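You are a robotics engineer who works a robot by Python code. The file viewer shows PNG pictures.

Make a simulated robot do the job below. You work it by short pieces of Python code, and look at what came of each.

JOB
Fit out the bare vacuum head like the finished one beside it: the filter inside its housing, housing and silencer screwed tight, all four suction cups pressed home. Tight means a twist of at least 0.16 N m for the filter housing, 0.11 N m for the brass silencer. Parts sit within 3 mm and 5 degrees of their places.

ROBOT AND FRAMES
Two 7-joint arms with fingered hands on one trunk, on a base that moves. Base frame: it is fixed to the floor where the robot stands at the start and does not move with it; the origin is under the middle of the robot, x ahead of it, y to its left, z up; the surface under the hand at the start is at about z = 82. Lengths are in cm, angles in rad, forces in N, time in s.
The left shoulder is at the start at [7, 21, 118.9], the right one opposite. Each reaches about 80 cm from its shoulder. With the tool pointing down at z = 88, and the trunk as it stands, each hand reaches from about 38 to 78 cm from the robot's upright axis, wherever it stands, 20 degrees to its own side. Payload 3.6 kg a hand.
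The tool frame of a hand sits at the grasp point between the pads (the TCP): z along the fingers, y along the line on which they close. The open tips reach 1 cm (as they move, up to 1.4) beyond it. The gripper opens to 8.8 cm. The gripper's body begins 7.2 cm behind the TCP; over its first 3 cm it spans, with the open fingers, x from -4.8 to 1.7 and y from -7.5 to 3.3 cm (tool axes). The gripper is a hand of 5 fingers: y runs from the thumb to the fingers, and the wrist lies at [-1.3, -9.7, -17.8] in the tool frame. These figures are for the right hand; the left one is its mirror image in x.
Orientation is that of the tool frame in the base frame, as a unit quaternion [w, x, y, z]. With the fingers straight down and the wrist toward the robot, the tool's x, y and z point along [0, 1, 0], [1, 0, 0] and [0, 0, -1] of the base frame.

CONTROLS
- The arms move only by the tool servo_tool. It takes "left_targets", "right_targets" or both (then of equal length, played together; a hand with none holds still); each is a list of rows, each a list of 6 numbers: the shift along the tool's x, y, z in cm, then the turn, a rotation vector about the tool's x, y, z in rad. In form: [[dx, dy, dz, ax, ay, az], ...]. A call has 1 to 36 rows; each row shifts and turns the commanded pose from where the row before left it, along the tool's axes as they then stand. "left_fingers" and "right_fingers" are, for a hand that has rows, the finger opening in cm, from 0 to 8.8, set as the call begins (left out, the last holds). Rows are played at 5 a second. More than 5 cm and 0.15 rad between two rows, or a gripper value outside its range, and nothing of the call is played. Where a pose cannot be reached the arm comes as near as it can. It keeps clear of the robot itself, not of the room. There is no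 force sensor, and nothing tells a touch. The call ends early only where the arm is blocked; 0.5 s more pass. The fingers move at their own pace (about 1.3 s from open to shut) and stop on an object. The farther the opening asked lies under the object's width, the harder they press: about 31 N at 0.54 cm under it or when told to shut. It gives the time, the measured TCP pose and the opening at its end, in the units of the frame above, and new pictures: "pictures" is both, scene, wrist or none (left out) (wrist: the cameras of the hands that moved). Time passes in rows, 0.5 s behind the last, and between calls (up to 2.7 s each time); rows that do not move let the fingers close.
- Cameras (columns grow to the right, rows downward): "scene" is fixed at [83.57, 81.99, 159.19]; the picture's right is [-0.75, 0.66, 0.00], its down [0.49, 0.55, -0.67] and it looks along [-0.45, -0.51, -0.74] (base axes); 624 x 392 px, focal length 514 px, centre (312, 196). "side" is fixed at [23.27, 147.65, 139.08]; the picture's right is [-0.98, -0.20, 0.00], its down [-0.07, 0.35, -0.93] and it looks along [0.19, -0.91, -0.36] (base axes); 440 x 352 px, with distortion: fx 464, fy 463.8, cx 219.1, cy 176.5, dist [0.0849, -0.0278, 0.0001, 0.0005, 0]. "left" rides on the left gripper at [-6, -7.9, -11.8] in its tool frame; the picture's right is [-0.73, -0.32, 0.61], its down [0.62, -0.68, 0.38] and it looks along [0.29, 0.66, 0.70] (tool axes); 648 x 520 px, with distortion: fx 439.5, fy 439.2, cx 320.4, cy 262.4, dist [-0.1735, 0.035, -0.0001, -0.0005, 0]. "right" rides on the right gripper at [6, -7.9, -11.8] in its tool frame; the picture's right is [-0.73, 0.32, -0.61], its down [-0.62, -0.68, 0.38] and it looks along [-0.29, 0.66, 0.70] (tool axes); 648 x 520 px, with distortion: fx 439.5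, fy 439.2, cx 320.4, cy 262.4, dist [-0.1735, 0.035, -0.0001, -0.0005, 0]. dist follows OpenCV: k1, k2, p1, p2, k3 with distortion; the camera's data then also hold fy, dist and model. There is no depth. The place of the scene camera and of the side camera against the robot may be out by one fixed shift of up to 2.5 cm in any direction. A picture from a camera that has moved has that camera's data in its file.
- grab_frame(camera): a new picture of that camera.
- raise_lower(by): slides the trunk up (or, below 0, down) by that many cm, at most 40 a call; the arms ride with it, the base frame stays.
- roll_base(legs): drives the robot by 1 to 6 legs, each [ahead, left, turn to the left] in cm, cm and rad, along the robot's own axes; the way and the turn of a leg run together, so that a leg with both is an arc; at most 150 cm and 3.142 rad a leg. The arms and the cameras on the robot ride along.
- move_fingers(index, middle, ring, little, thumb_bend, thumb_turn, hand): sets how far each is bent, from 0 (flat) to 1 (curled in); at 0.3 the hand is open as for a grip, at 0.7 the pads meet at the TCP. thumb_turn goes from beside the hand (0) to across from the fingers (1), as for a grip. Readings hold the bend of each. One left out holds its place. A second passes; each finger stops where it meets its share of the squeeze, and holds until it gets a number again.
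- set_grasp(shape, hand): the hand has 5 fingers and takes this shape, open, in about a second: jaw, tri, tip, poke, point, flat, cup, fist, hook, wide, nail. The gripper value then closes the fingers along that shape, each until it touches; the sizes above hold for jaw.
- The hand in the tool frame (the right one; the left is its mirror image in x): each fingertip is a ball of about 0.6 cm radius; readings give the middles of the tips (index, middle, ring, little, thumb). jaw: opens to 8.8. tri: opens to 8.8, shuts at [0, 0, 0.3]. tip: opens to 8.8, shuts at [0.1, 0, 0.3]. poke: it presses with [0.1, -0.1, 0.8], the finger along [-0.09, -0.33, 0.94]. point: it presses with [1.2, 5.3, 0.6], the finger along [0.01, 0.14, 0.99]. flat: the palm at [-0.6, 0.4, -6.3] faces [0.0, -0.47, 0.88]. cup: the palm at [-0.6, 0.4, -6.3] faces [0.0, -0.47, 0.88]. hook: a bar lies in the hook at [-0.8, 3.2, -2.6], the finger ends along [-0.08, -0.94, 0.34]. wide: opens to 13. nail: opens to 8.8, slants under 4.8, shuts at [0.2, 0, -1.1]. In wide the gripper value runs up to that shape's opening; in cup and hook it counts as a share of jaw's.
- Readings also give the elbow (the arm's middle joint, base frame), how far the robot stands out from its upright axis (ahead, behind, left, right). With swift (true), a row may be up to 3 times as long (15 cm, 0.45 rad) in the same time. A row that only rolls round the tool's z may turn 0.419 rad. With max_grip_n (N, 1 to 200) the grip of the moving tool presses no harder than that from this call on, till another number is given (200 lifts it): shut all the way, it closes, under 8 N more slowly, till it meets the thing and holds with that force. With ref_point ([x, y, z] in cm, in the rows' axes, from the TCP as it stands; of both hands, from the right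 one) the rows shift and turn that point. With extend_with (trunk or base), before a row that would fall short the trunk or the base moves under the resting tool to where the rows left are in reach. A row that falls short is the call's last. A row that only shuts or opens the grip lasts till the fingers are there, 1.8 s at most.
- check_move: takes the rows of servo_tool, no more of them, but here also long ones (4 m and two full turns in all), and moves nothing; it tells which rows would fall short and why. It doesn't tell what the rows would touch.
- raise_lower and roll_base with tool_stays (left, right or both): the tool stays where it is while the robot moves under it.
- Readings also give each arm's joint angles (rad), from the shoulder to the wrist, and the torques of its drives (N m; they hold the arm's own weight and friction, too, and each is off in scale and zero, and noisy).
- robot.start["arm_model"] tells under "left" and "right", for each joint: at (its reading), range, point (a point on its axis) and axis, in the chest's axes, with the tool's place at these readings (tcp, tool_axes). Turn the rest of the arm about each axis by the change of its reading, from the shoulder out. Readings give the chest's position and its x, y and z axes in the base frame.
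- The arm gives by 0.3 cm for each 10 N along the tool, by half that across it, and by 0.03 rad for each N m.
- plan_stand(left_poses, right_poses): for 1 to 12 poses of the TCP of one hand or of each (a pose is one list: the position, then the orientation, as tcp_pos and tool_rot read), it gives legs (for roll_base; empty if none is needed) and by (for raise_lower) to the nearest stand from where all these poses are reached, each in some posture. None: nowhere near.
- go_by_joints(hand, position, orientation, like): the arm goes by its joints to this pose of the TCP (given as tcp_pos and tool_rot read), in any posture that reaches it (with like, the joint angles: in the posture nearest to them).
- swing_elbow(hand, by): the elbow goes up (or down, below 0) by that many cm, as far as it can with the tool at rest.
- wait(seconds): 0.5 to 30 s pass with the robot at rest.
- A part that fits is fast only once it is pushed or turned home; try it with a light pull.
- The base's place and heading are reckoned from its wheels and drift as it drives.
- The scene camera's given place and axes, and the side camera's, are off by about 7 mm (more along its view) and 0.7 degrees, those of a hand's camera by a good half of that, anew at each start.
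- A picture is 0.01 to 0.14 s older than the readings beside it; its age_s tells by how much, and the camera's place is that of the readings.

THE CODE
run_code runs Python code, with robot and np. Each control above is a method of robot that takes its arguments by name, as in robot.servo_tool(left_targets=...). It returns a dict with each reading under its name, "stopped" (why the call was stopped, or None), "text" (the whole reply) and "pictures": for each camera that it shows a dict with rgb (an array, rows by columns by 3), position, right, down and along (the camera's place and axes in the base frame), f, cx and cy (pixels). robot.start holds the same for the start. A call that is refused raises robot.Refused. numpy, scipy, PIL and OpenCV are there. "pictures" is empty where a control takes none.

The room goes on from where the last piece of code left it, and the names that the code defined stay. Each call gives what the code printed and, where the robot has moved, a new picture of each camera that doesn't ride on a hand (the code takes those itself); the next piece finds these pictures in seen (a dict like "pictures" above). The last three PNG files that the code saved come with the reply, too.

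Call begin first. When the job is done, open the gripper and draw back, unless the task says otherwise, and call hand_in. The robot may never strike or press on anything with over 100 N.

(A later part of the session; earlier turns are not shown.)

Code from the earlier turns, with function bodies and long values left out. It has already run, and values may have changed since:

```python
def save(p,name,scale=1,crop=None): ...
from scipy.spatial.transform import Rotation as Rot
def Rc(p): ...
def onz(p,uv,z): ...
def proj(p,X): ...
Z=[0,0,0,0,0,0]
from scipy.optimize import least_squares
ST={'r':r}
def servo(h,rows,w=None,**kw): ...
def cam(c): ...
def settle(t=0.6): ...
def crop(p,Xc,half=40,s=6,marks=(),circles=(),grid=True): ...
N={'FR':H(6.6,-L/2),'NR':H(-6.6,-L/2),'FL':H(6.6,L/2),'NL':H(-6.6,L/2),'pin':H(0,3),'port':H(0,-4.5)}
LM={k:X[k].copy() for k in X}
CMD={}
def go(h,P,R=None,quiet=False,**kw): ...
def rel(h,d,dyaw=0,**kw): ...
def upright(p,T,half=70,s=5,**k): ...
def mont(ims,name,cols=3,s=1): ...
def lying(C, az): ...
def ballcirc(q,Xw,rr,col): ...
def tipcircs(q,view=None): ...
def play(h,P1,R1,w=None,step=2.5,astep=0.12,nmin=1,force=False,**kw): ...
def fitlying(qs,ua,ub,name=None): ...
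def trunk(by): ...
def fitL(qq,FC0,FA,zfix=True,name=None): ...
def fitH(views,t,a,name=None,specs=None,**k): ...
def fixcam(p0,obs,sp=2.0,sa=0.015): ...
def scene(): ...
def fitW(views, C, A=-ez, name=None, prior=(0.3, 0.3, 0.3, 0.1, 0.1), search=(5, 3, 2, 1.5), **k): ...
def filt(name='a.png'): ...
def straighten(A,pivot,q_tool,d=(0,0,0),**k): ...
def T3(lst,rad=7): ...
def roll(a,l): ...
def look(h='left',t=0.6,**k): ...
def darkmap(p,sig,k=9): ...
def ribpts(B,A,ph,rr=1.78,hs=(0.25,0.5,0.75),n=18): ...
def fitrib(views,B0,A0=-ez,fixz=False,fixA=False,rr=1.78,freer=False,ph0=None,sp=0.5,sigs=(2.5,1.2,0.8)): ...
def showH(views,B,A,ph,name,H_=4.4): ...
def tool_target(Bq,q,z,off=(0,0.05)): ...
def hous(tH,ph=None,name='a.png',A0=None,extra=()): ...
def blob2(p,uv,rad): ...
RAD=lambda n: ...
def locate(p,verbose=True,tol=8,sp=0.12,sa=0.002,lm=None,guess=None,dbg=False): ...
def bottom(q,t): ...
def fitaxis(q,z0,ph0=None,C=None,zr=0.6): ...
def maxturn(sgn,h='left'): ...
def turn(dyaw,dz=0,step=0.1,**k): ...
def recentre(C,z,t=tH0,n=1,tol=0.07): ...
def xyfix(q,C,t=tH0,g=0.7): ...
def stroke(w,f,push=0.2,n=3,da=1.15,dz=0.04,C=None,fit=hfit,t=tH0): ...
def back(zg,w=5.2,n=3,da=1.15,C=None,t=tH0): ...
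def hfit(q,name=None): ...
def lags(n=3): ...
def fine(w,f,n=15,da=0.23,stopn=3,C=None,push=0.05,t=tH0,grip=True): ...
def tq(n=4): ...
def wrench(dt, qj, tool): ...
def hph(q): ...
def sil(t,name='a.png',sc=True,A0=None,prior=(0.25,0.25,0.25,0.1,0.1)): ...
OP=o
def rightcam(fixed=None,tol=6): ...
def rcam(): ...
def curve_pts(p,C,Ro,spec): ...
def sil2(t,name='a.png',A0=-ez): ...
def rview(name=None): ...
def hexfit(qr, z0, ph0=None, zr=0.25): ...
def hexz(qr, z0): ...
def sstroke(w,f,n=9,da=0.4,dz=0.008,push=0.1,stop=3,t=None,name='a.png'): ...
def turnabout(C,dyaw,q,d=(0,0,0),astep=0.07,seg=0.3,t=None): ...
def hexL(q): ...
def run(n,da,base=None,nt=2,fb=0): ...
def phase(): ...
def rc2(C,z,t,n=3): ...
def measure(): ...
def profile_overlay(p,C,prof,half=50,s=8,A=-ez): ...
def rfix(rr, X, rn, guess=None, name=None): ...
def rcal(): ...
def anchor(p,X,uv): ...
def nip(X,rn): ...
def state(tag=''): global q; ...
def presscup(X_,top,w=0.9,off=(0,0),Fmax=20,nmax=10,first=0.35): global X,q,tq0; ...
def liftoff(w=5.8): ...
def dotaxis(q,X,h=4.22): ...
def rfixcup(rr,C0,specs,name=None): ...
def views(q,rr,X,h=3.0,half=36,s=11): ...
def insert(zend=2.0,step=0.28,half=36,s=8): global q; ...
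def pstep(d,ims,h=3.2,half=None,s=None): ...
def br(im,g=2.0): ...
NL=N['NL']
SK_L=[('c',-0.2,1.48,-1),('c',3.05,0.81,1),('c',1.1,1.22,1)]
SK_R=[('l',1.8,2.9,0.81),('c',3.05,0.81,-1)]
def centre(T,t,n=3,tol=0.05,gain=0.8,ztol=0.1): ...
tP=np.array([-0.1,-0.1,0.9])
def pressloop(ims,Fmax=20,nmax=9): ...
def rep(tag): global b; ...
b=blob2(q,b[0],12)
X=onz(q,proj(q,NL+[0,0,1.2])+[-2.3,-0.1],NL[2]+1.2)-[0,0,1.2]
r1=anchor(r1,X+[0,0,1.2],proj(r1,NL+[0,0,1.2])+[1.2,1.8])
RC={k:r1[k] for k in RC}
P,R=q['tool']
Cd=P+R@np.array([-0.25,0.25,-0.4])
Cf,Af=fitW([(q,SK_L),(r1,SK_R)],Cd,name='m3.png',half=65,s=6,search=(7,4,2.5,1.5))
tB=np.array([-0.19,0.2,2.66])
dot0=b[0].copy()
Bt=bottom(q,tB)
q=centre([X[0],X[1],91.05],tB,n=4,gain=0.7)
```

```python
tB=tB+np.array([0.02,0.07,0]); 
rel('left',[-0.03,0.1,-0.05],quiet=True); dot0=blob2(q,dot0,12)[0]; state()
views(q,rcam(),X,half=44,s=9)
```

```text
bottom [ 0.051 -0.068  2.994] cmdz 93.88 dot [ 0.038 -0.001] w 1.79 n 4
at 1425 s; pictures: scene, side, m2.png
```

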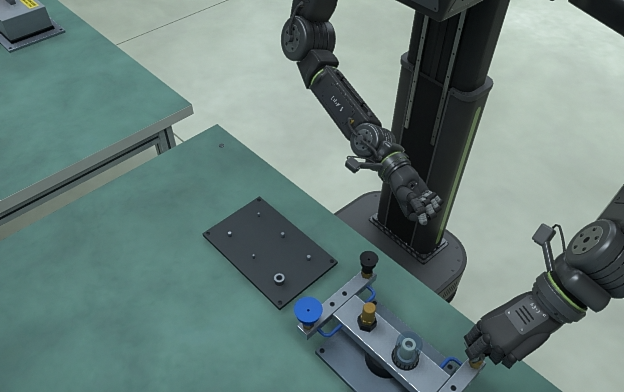

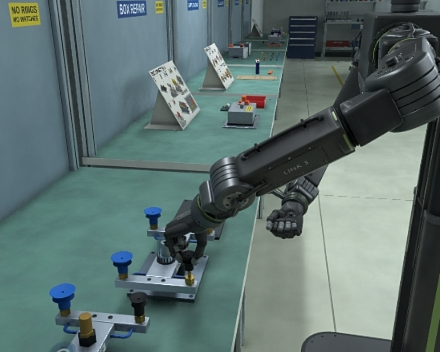

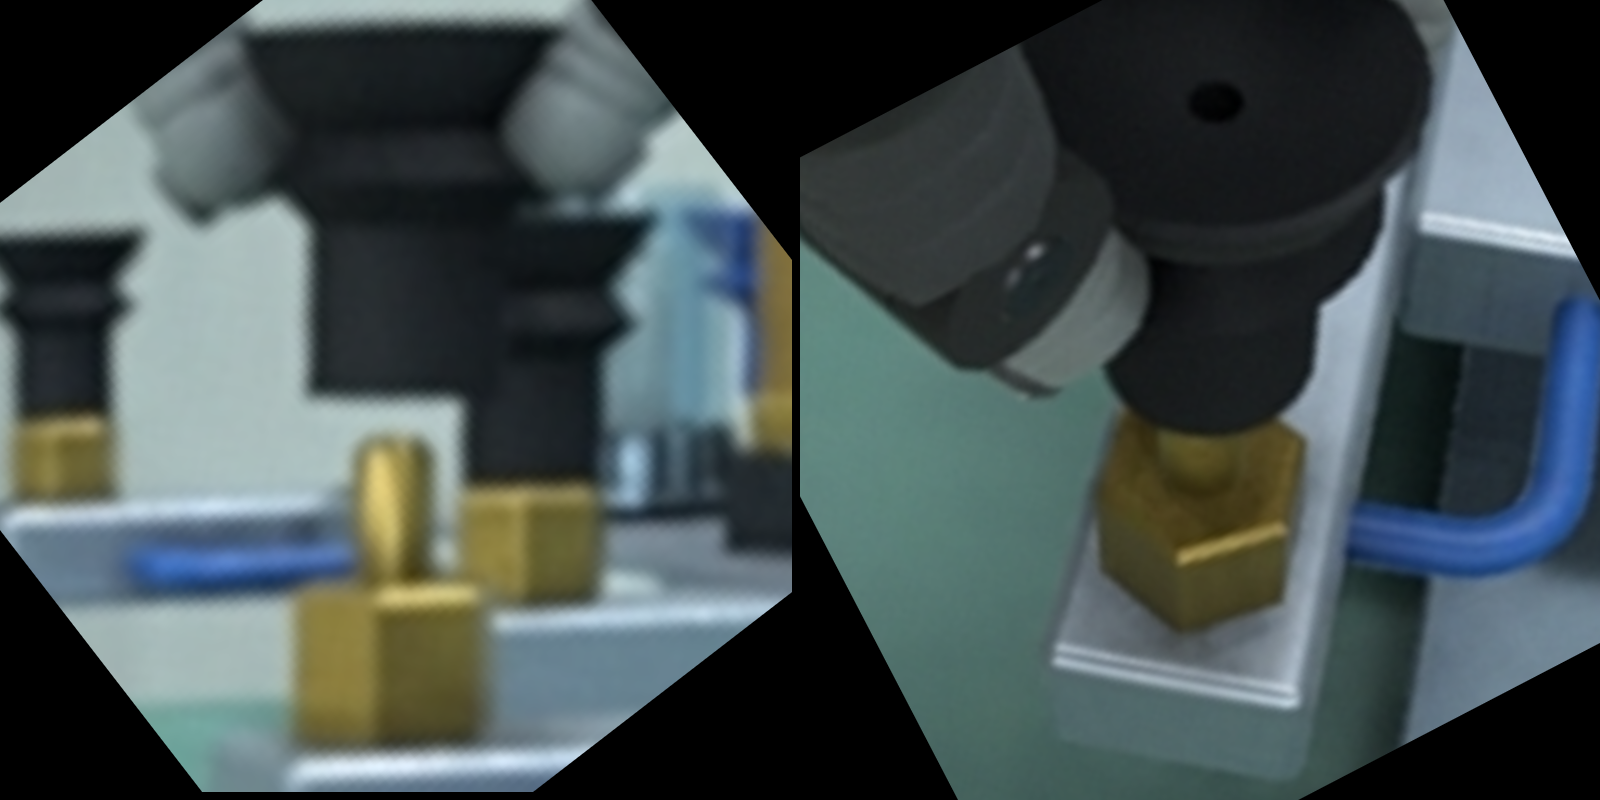

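```python
ims=insert(zend=1.85,step=0.26,half=44,s=6); mont(ims[-3:],'m2.png',3)
```

```text
bottom [ 0.054 -0.067  2.993] cmdz 93.88 dot [0.057 0.002] w 1.79 n 4
 bottom [-0.101  0.075  2.735] cmdz 93.62 dot [ 0.038 -0.032] w 1.79 n 4
 bottom [-0.008  0.056  2.476] cmdz 93.36 dot [-0.154 -0.144] w 1.8 n 3
 bottom [-0.085  0.069  2.23 ] cmdz 93.10 dot [-0.501 -1.005] w 1.8 n 2
 bottom [-0.007  0.036  2.083] cmdz 92.84 dot [-1.211 -1.108] w 1.79 n 2
 bottom [ 0.021 -0.008  1.844] cmdz 92.58 dot [-1.444 -1.042] w 1.8 n 2
at 1432 s; pictures: scene, side, m2.png
```

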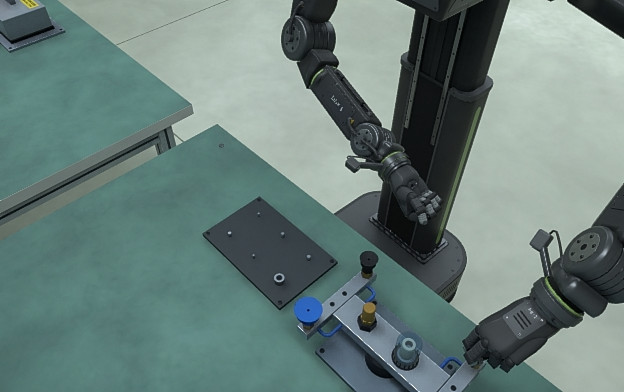

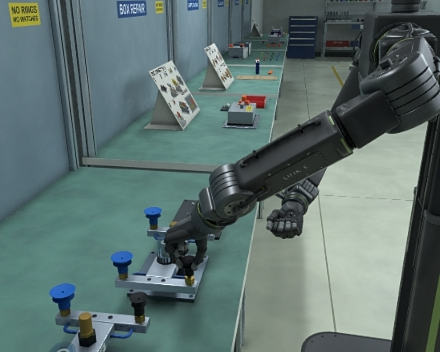

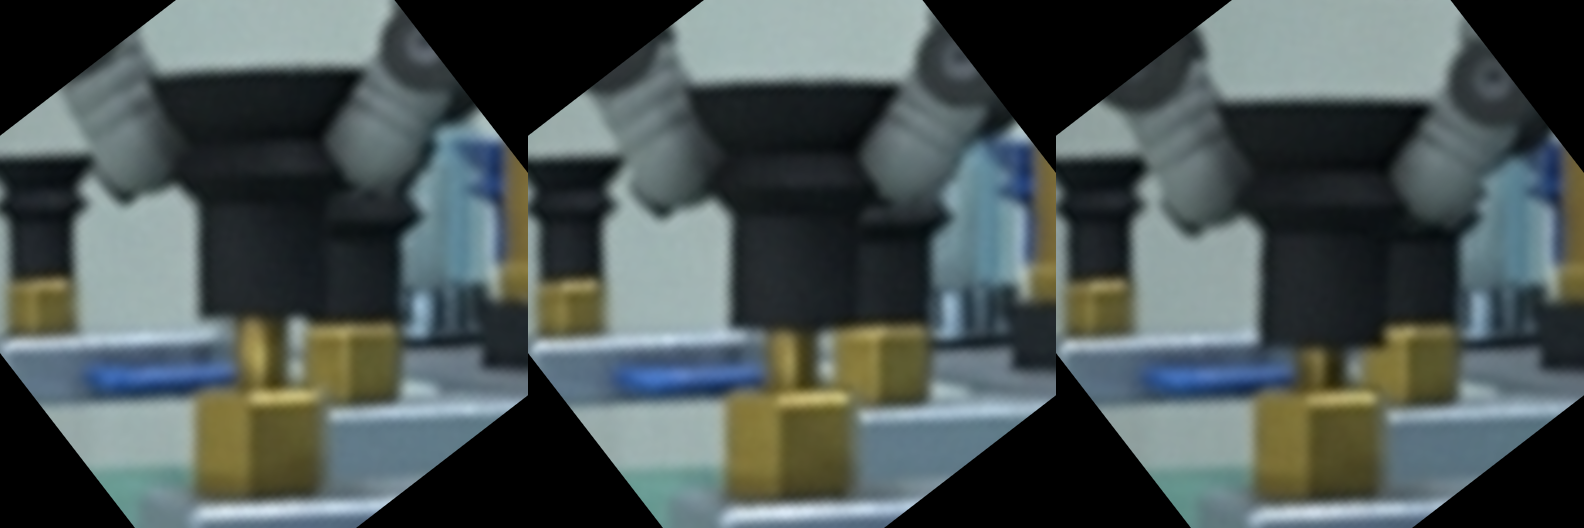

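```python
servo('left',[Z]*4,w=2.5); settle(0.5)
servo('left',[Z]*5,w=4.4); state()
rel('left',[0,0,4.0],quiet=True,step=0.8); go('left',CMD['left'][0]+[0,-0.1,0],-0.3,quiet=True)
q=look(); print(dotaxis(q,X,4.85))
servo('left',[Z]*6,w=1.5,max_grip_n=31); servo('left',[Z]*5,w=0.42); r=settle(0.6); print(r['left_width'],r['left_fingertips'])
q=look(); e=X+[0,0,5.7]-bottom(q,tP); print(e); rel('left',e,quiet=True,step=0.5)
q=centre(X+[0,0,5.65],tP,n=3); rr=rcam()
mont([br(crop(q,X+[0,0,4.9],66,6),1.6),upright(rr,X+[0,0,4.5],50,8)],'m.png',2)
```

```text
bottom [ 0.048 -0.032  1.642] cmdz 92.58 dot [-4.92  -0.866] w 4.34 n 2
 loc left ['b2', 'h1', 'h2', 'h3'] 0.11 dp [ 0.068 -0.154  0.013] tool [45.171 74.636 96.35 ] z [-0.001 -0.005] yaw -0.306
[ 0.013 -0.039  4.866]
0.42 [[-0.69, 0.84, 0.35], [0.91, 0.72, 0.27], [2.1, -0.64, -4.65], [3.0, -0.72, -5.26], [-0.04, -0.88, 0.23]]
 loc left ['b2', 'h1', 'h2'] 0.15 dp [ 0.033 -0.117  0.051] tool [45.135 74.672 96.387] z [-0.001 -0.006] yaw -0.306
[ 0.213 -0.231 -1.749]
  err [ 0.203  0.089 -0.085] n 3
  err [ 0.019  0.028 -0.057] n 4
at 1447 s; pictures: scene, side, m.png
```

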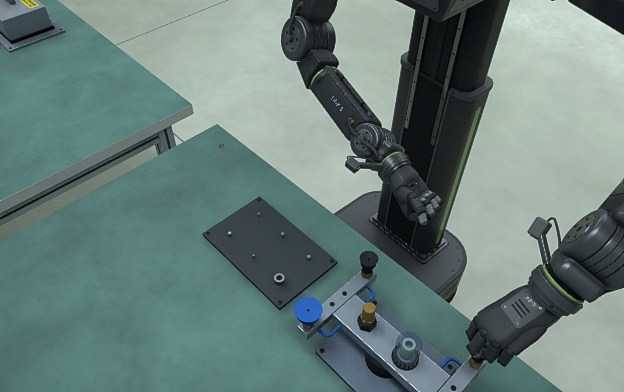

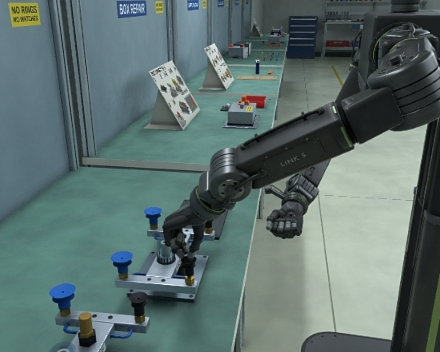

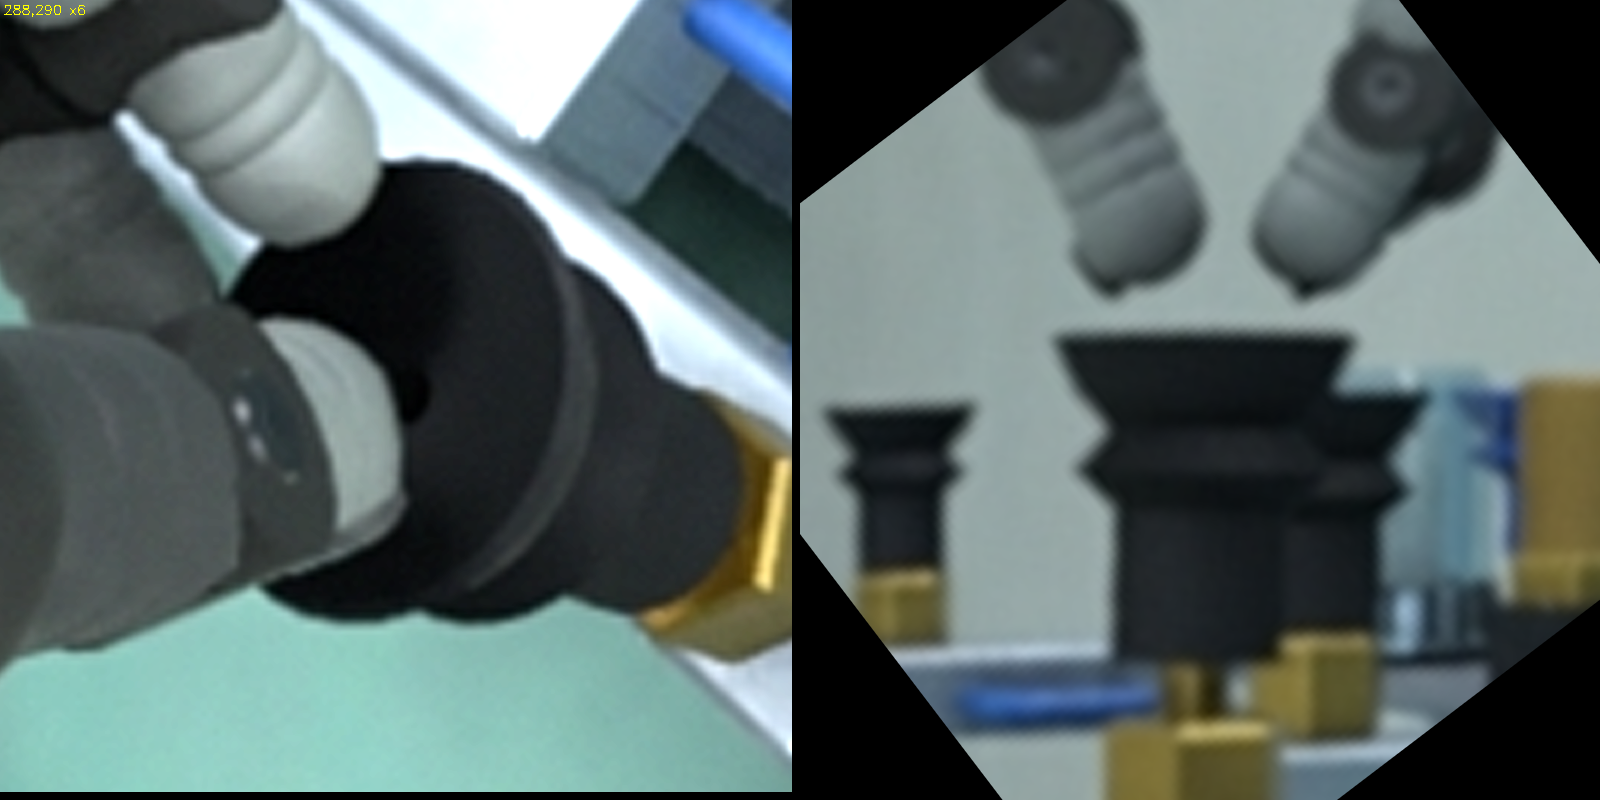

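```python
rel('left',[0,0,-0.1],quiet=True); tq0=tq(3); ims=[]
pressloop(ims); mont(ims[-8:],'m2.png',4)
```

```text
tip [ 0.031 -0.061  5.275] cmd-true z 0.17 F [ 0.8  0.2 -2.5] w 0.51 tips [[-0.69, 0.84, 0.35], [0.91, 0.72, 0.27], [-0.04, -0.88, 0.23]] None
tip [-0.004 -0.012  5.227] cmd-true z -0.06 F [-0.1  0.6 -6.4] w 0.43 tips [[-0.69, 0.86, 0.3], [0.91, 0.72, 0.27], [-0.09, -0.97, 0.25]] None
tip [-0.044 -0.022  5.16 ] cmd-true z -0.28 F [  2.3   0.7 -11.3] w 0.14 tips [[-0.69, 0.7, 0.34], [0.91, 0.72, 0.27], [-0.06, -0.94, 0.32]] None
tip [-0.037  0.037  4.827] cmd-true z -0.22 F [  2.5   0.7 -10.4] w 0.44 tips [[-0.68, 0.81, 0.25], [0.91, 0.72, 0.27], [0.02, -0.94, 0.33]] None
tip [ 0.011 -0.09   4.671] cmd-true z -0.35 F [  1.6   1.1 -11.3] w 0.47 tips [[-0.73, 0.83, 0.26], [0.91, 0.72, 0.27], [0.02, -0.95, 0.23]] None
tip [ 0.043 -0.035  4.682] cmd-true z -0.64 F [  2.7   0.8 -18.9] w 0.27 tips [[-0.73, 0.69, 0.44], [0.68, 0.84, 0.19], [-0.11, -0.85, 0.29]] None
tip [ 0.07  -0.007  4.593] cmd-true z -0.83 F [  3.8   0.7 -21.5] w 0.5 tips [[-0.76, 0.74, 0.32], [0.67, 0.77, 0.3], [-0.1, -0.51, 0.24]] None
at 1462 s; pictures: scene, side, m2.png
```

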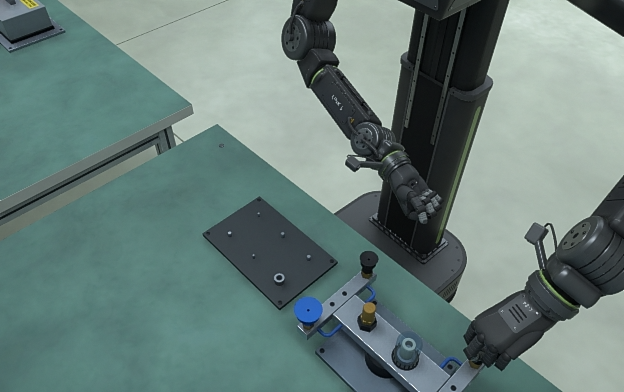

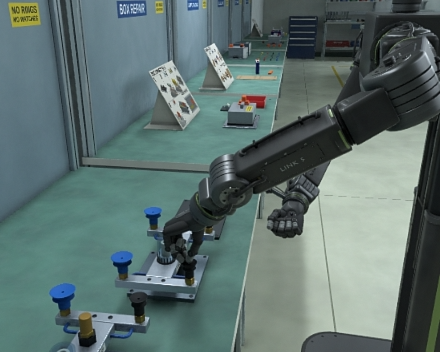

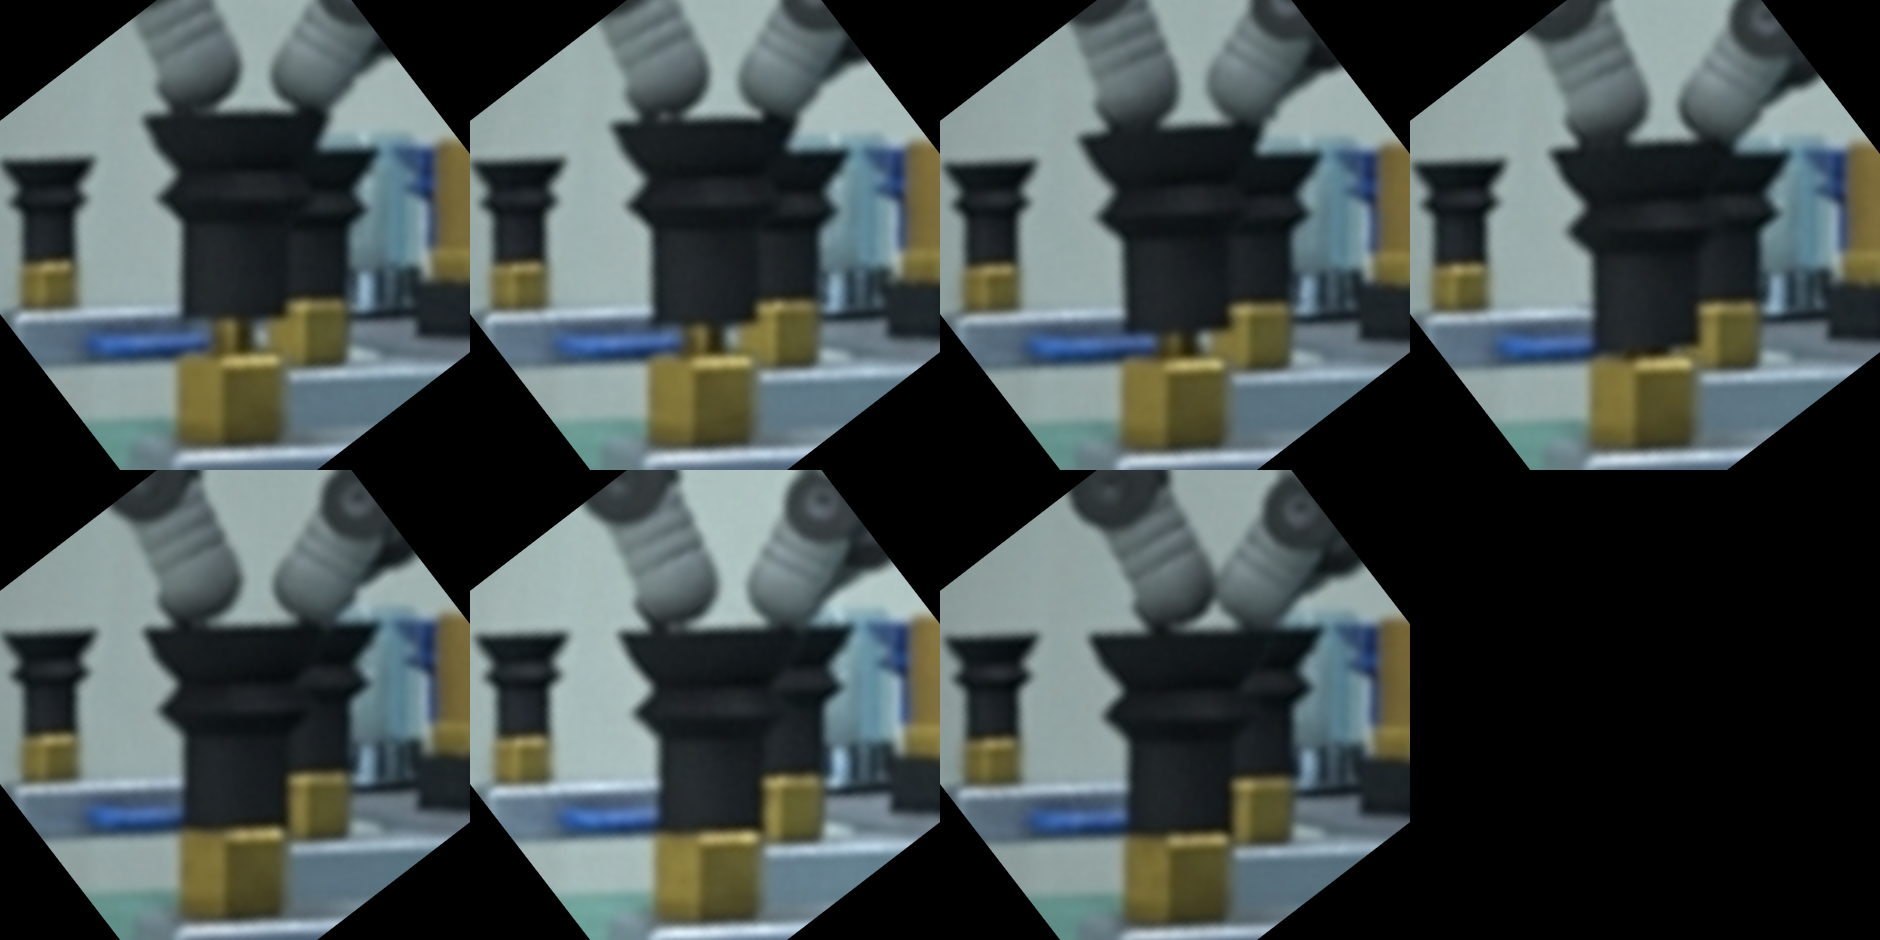

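```python
liftoff(5.8); q=look(); print(dotaxis(q,X), X-NL)
ims=[q['rgb']]
rel('left',[0,0,4],quiet=True)
go('left',[53,68,104],-0.3)
o1=look(); 
mont([q['rgb'],o1['rgb'],rcam()['rgb']],'m.png',3)
```

```text
loc left ['b2', 'b4', 'h1', 'h2', 'h3', 'h4'] 0.26 dp [-0.006  0.006  0.097] tool [45.415 74.513 96.072] z [-0.003 -0.004] yaw -0.304
[ 0.01  -0.028  4.119] [0.094 0.071 0.   ]
left t 1469.8 P [ 53.17  67.81 103.96] yaw -0.304 zaxis [-0.003 -0.002 -1.   ] w 5.81 stop None
 loc left ['h1', 'h2', 'h3', 'cFR'] 0.16 dp [-0.062  0.009 -0.003] tool [ 53.137  67.87  103.894] z [-0.002 -0.006] yaw -0.304
at 1470 s; pictures: scene, side, m.png
```

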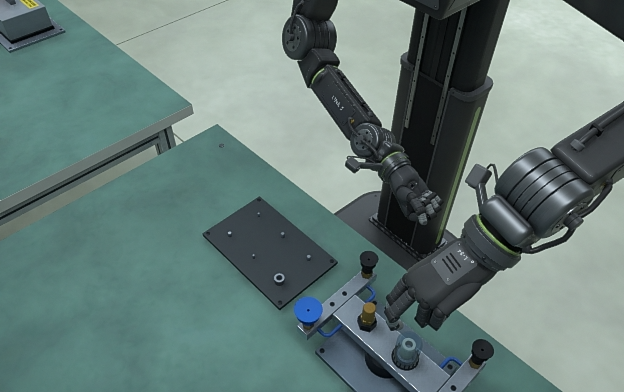

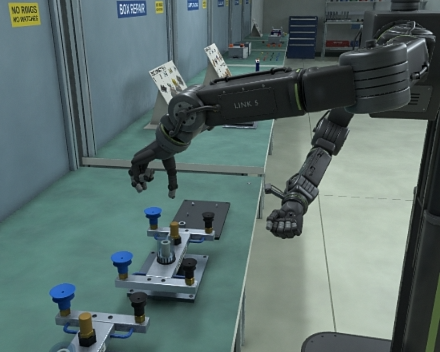

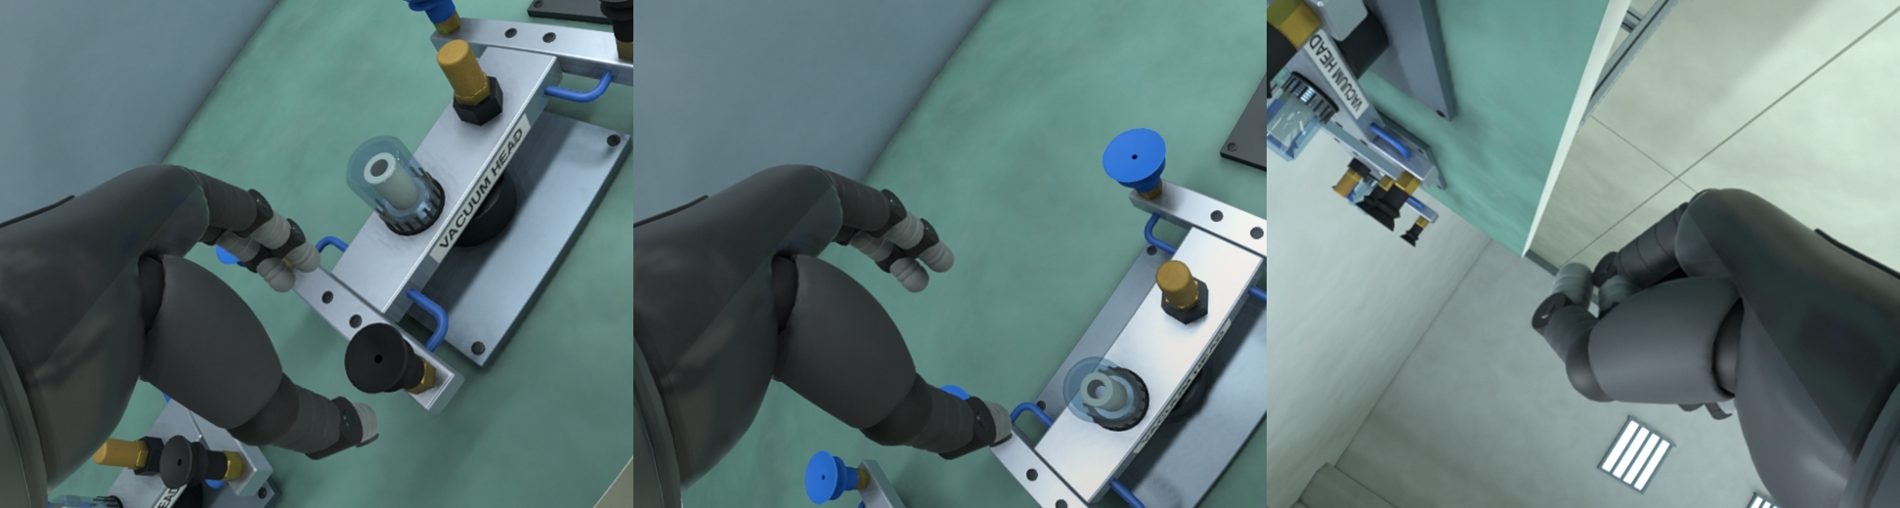

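```python
for k in ('cFR','cFL','cNR'): LM.pop(k,None)
V=[o1,q]
for P_,yw in (([49,76,103],-0.3),([60,78,101],-0.3),([52,60,103],-0.3),([47,60,101],-0.3),([56,62,102],0.4),([54,80,102],0.4),([62,70,102],0.3)):
    try:
        go('left',P_,yw,quiet=True); V.append(look())
    except RuntimeError as e: print('skip',P_,str(e)[:80])
for n in ('FR','FL','NR','NL'):
    obs=[]
    for v in V:
        if v['nobs']<3: continue
        T=N[n]+[0,0,4.22]; d=(T-v['position'])@Rc(v).T
        if d[2]<5 or np.hypot(d[0],d[1])/d[2]>1.1: continue
        uv=proj(v,T)
        if not(15<uv[0]<633 and 15<uv[1]<505): continue
        bb=blob2(v,uv,12)
        if bb is None or np.linalg.norm(bb[0]-uv)>6 or abs(bb[2]-1)>0.03: continue
        obs.append((v,bb[0]))
    if len(obs)>=2:
        s=least_squares(lambda x:np.concatenate([proj(v,x)-u for v,u in obs]),N[n]+[0,0,4.22],loss='soft_l1')
        print(n,len(obs),(s.x-N[n]).round(2),'res',np.abs(s.fun).max().round(2))
    else: print(n,len(obs))
mont([v['rgb'] for v in V[2:]],'m.png',4)
```

```text
loc left ['b1', 'h1', 'h3', 'h4'] 0.16 dp [ 0.043 -0.101 -0.065] tool [ 49.171  76.097 102.83 ] z [-0.002 -0.007] yaw -0.304
 loc left ['h3'] 0.04 dp [-0.062 -0.112 -0.007] tool [ 60.346  77.775 100.64 ] z [-0.002 -0.008] yaw -0.304
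 loc left ['h1', 'h2'] 0.08 dp [-0.042 -0.014 -0.029] tool [ 51.873  59.915 103.12 ] z [-0.002 -0.009] yaw -0.305
 loc left ['h1', 'h2', 'h3'] 0.07 dp [0.082 0.007 0.088] tool [ 47.004  60.088 100.859] z [-0.001 -0.008] yaw -0.305
 loc left ['h1', 'h2', 'h3', 'h4'] 0.10 dp [ 0.152 -0.134 -0.04 ] tool [ 56.081  61.75  101.926] z [ 0.    -0.006] yaw 0.394
 loc left ['h3', 'h4'] 0.08 dp [-0.    -0.165 -0.003] tool [ 54.188  79.822 101.874] z [ 0.    -0.008] yaw 0.392
 loc left ['b3'] 0.12 dp [-0.137 -0.104 -0.043] tool [ 62.414  69.782 101.652] z [ 0.003 -0.012] yaw 0.296
FR 4 [-0.02  0.    4.22] res 0.14
FL 2 [-0.02 -0.    4.25] res 0.05
NR 1
NL 2 [0.  0.  4.3] res 0.07
at 1487 s; pictures: scene, side, m.png
```

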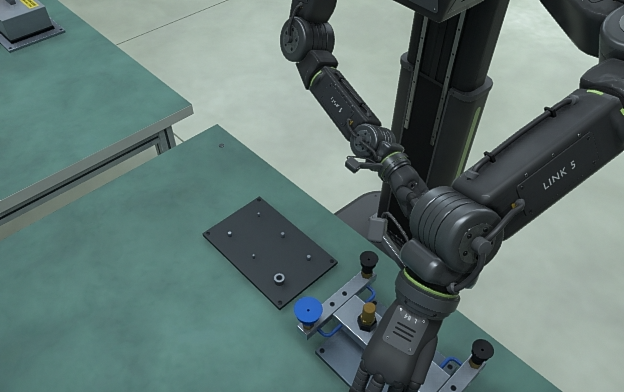

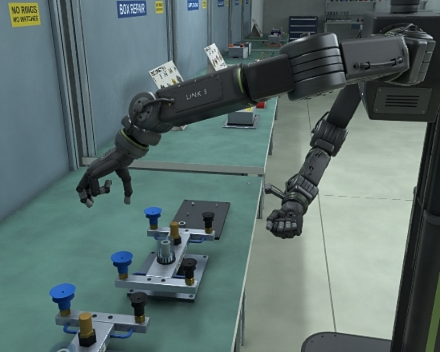

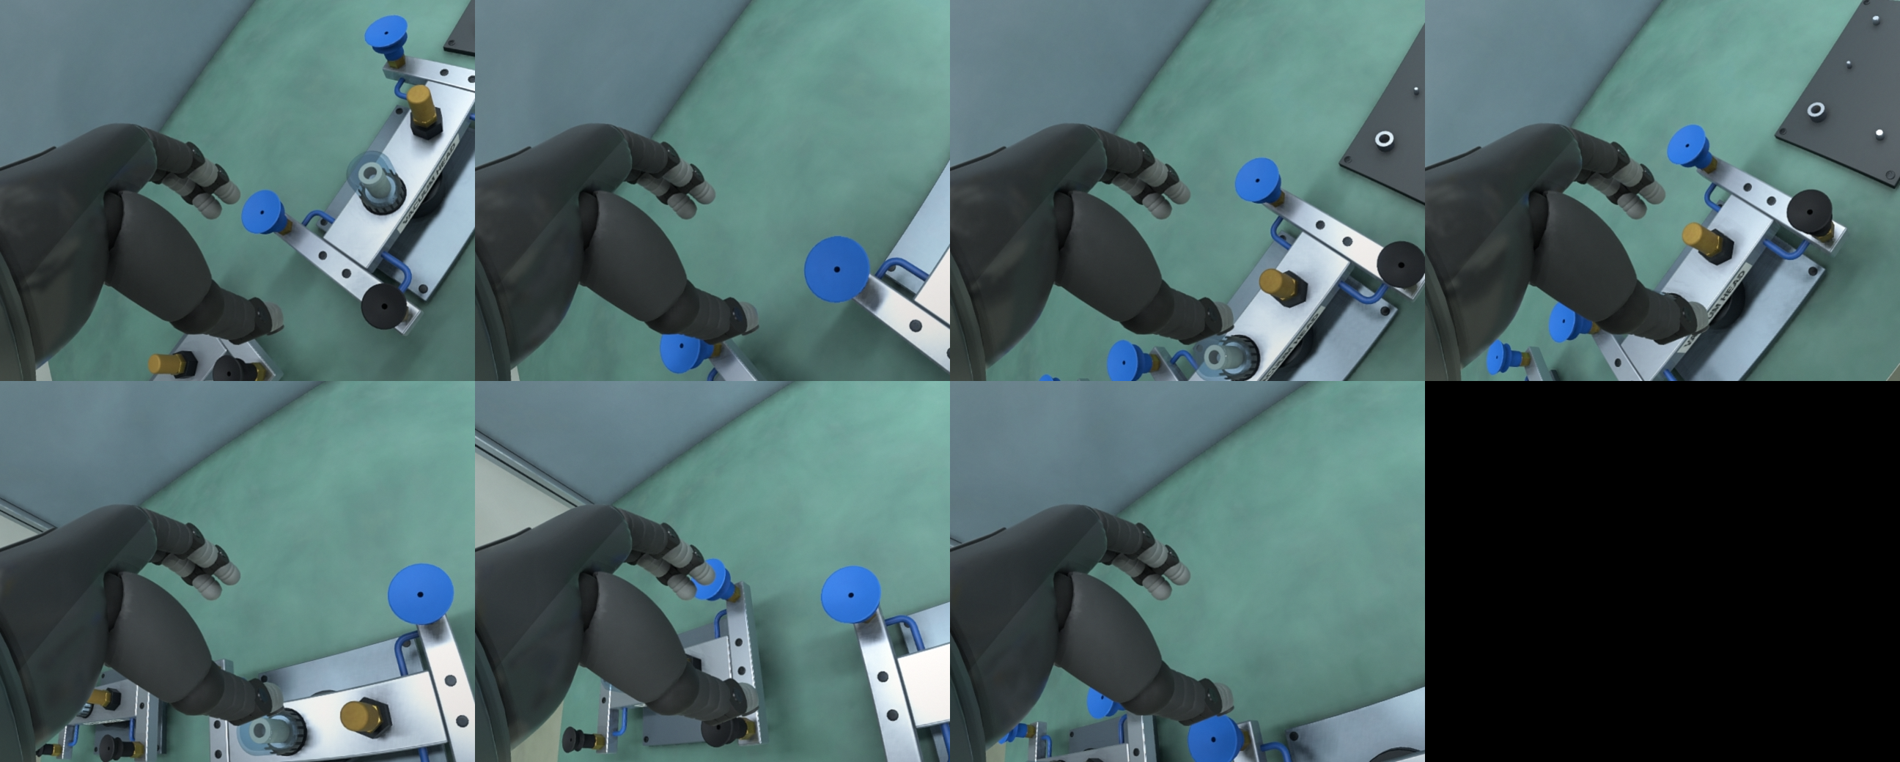

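```python
go('left',[55,68,108],0.0,quiet=True)
go('left',[38,64,112],0.2,w=8.0)
Rr=Rot.from_euler('z',-0.35).as_matrix()@OP[2]
go('right',[33,50,92.7],Rr,step=2); settle(0.8)
r1=rcal()
im=upright(r1,np.array([52,66,91.]),190,4)
save(im[380:1100],'m.png')
save(cam('side'),'m2.png',5,crop=(30,190,250,352))
```

```text
left t 1490.2 P [ 38.21  64.13 112.06] yaw 0.193 zaxis [-0.001 -0.007 -1.   ] w 8.01 stop None
right t 1491.5 P [32.94 49.89 92.67] yaw 1.119 zaxis [0.458 0.735 0.499] w 0.02 stop None
at 1492 s; pictures: scene, side, m.png, m2.png
```

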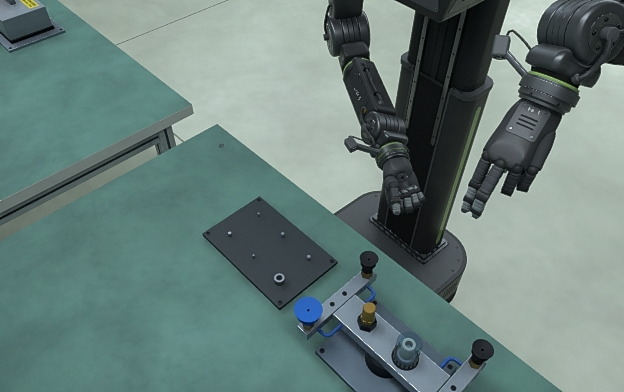

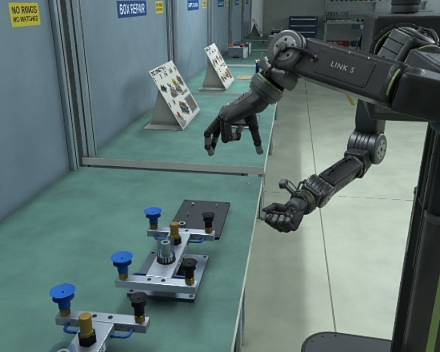

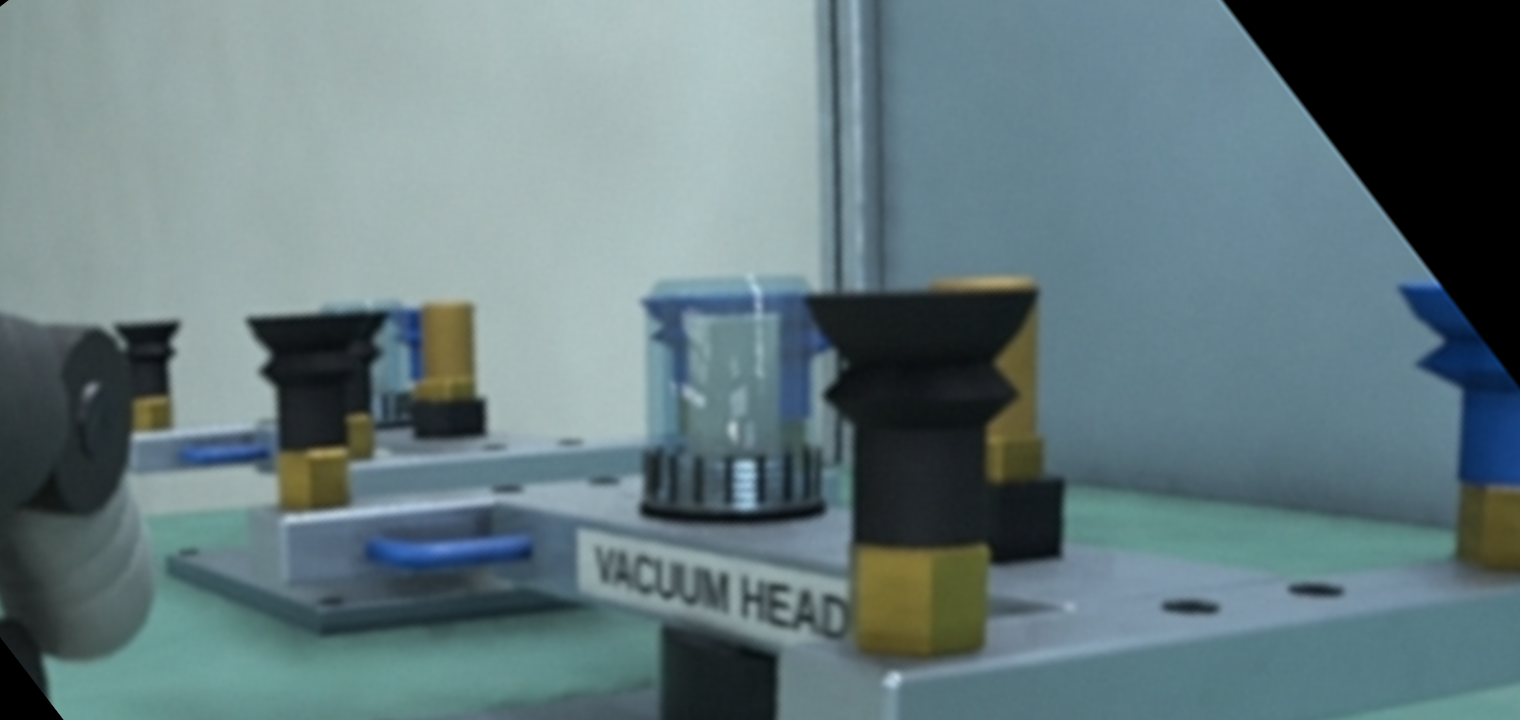

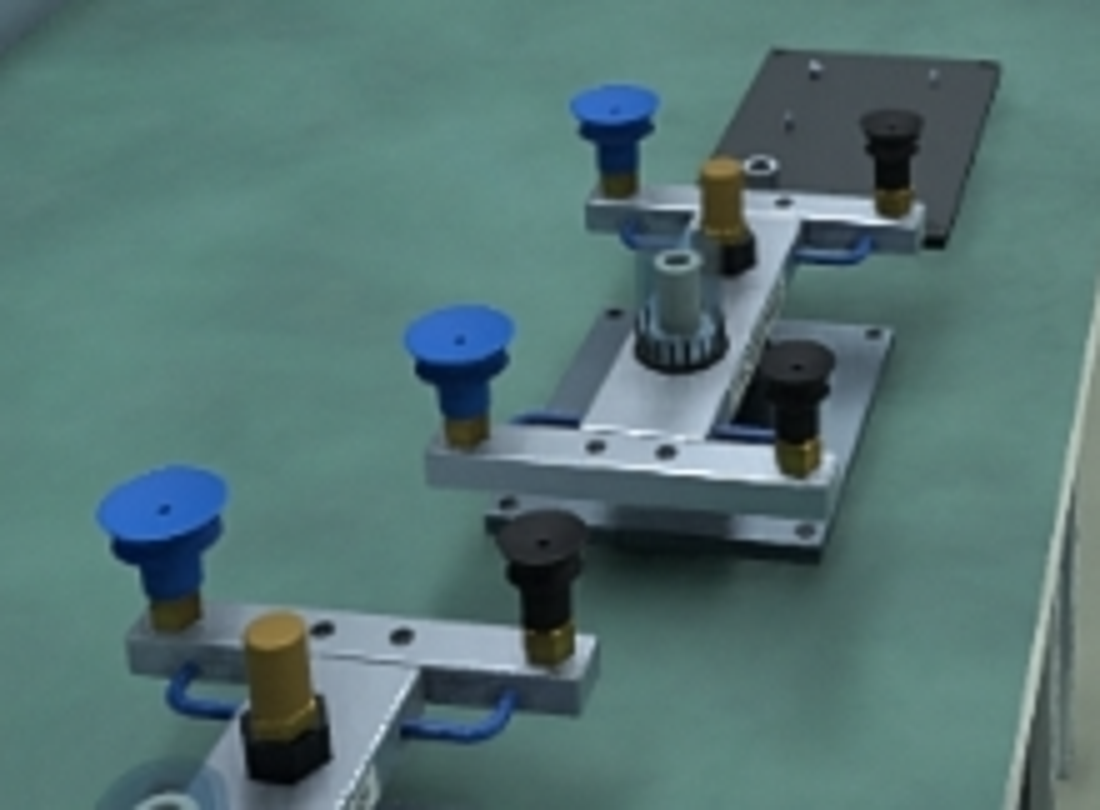

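```python
go('right',[29,40,99],step=2)
r=robot.set_grasp(shape='jaw',hand='right'); ST['r']=r
r=settle(2.0); print(r['left_tcp_pos'],r['left_width'],r['right_tcp_pos'],r['right_width'],r['stopped'])
save(cam('scene'),'m.png',4,crop=(180,180,520,392))
```

```text
right t 1494.1 P [29.01 39.89 98.86] yaw 1.116 zaxis [0.461 0.735 0.497] w 0.02 stop None
[38.23, 64.28, 112.07] 8.01 [29.02, 39.93, 98.85] 8.53 None
at 1497 s; pictures: scene, side, m.png
```

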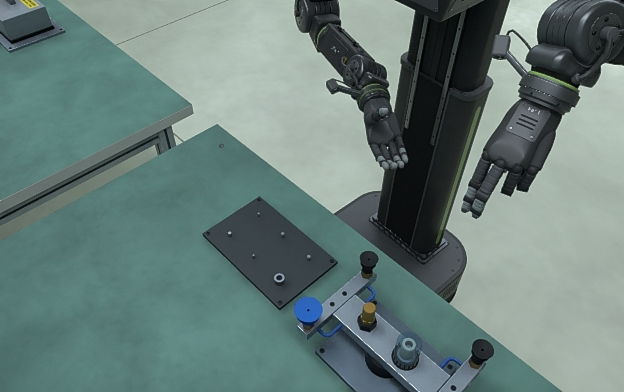

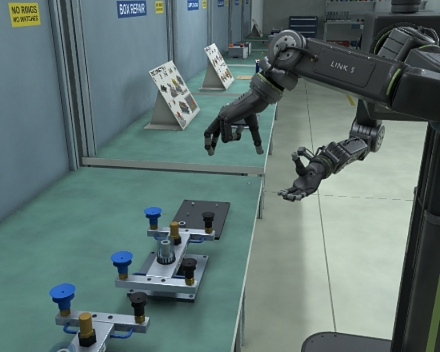

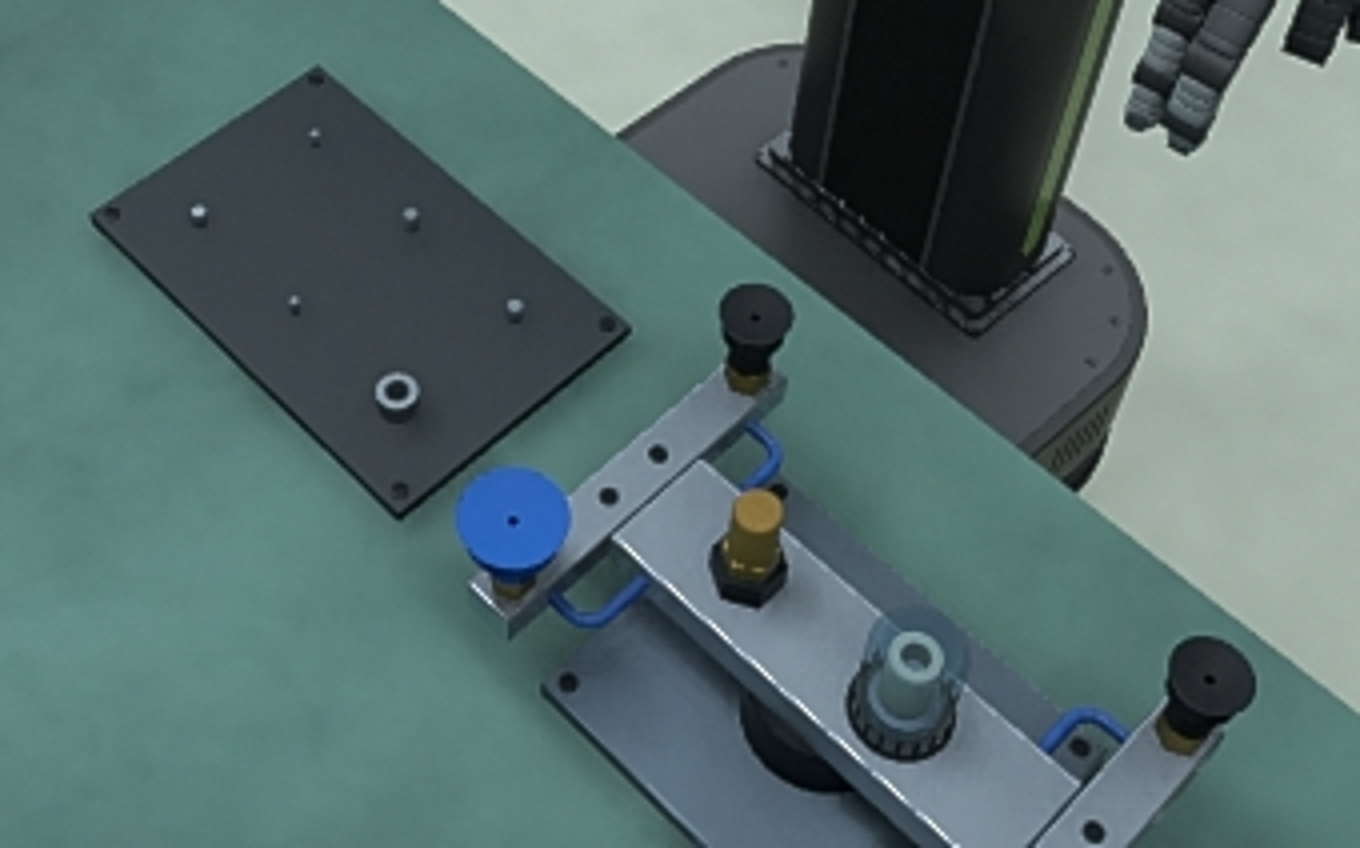

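Request:
hand_in()

```text
Handed in.
```

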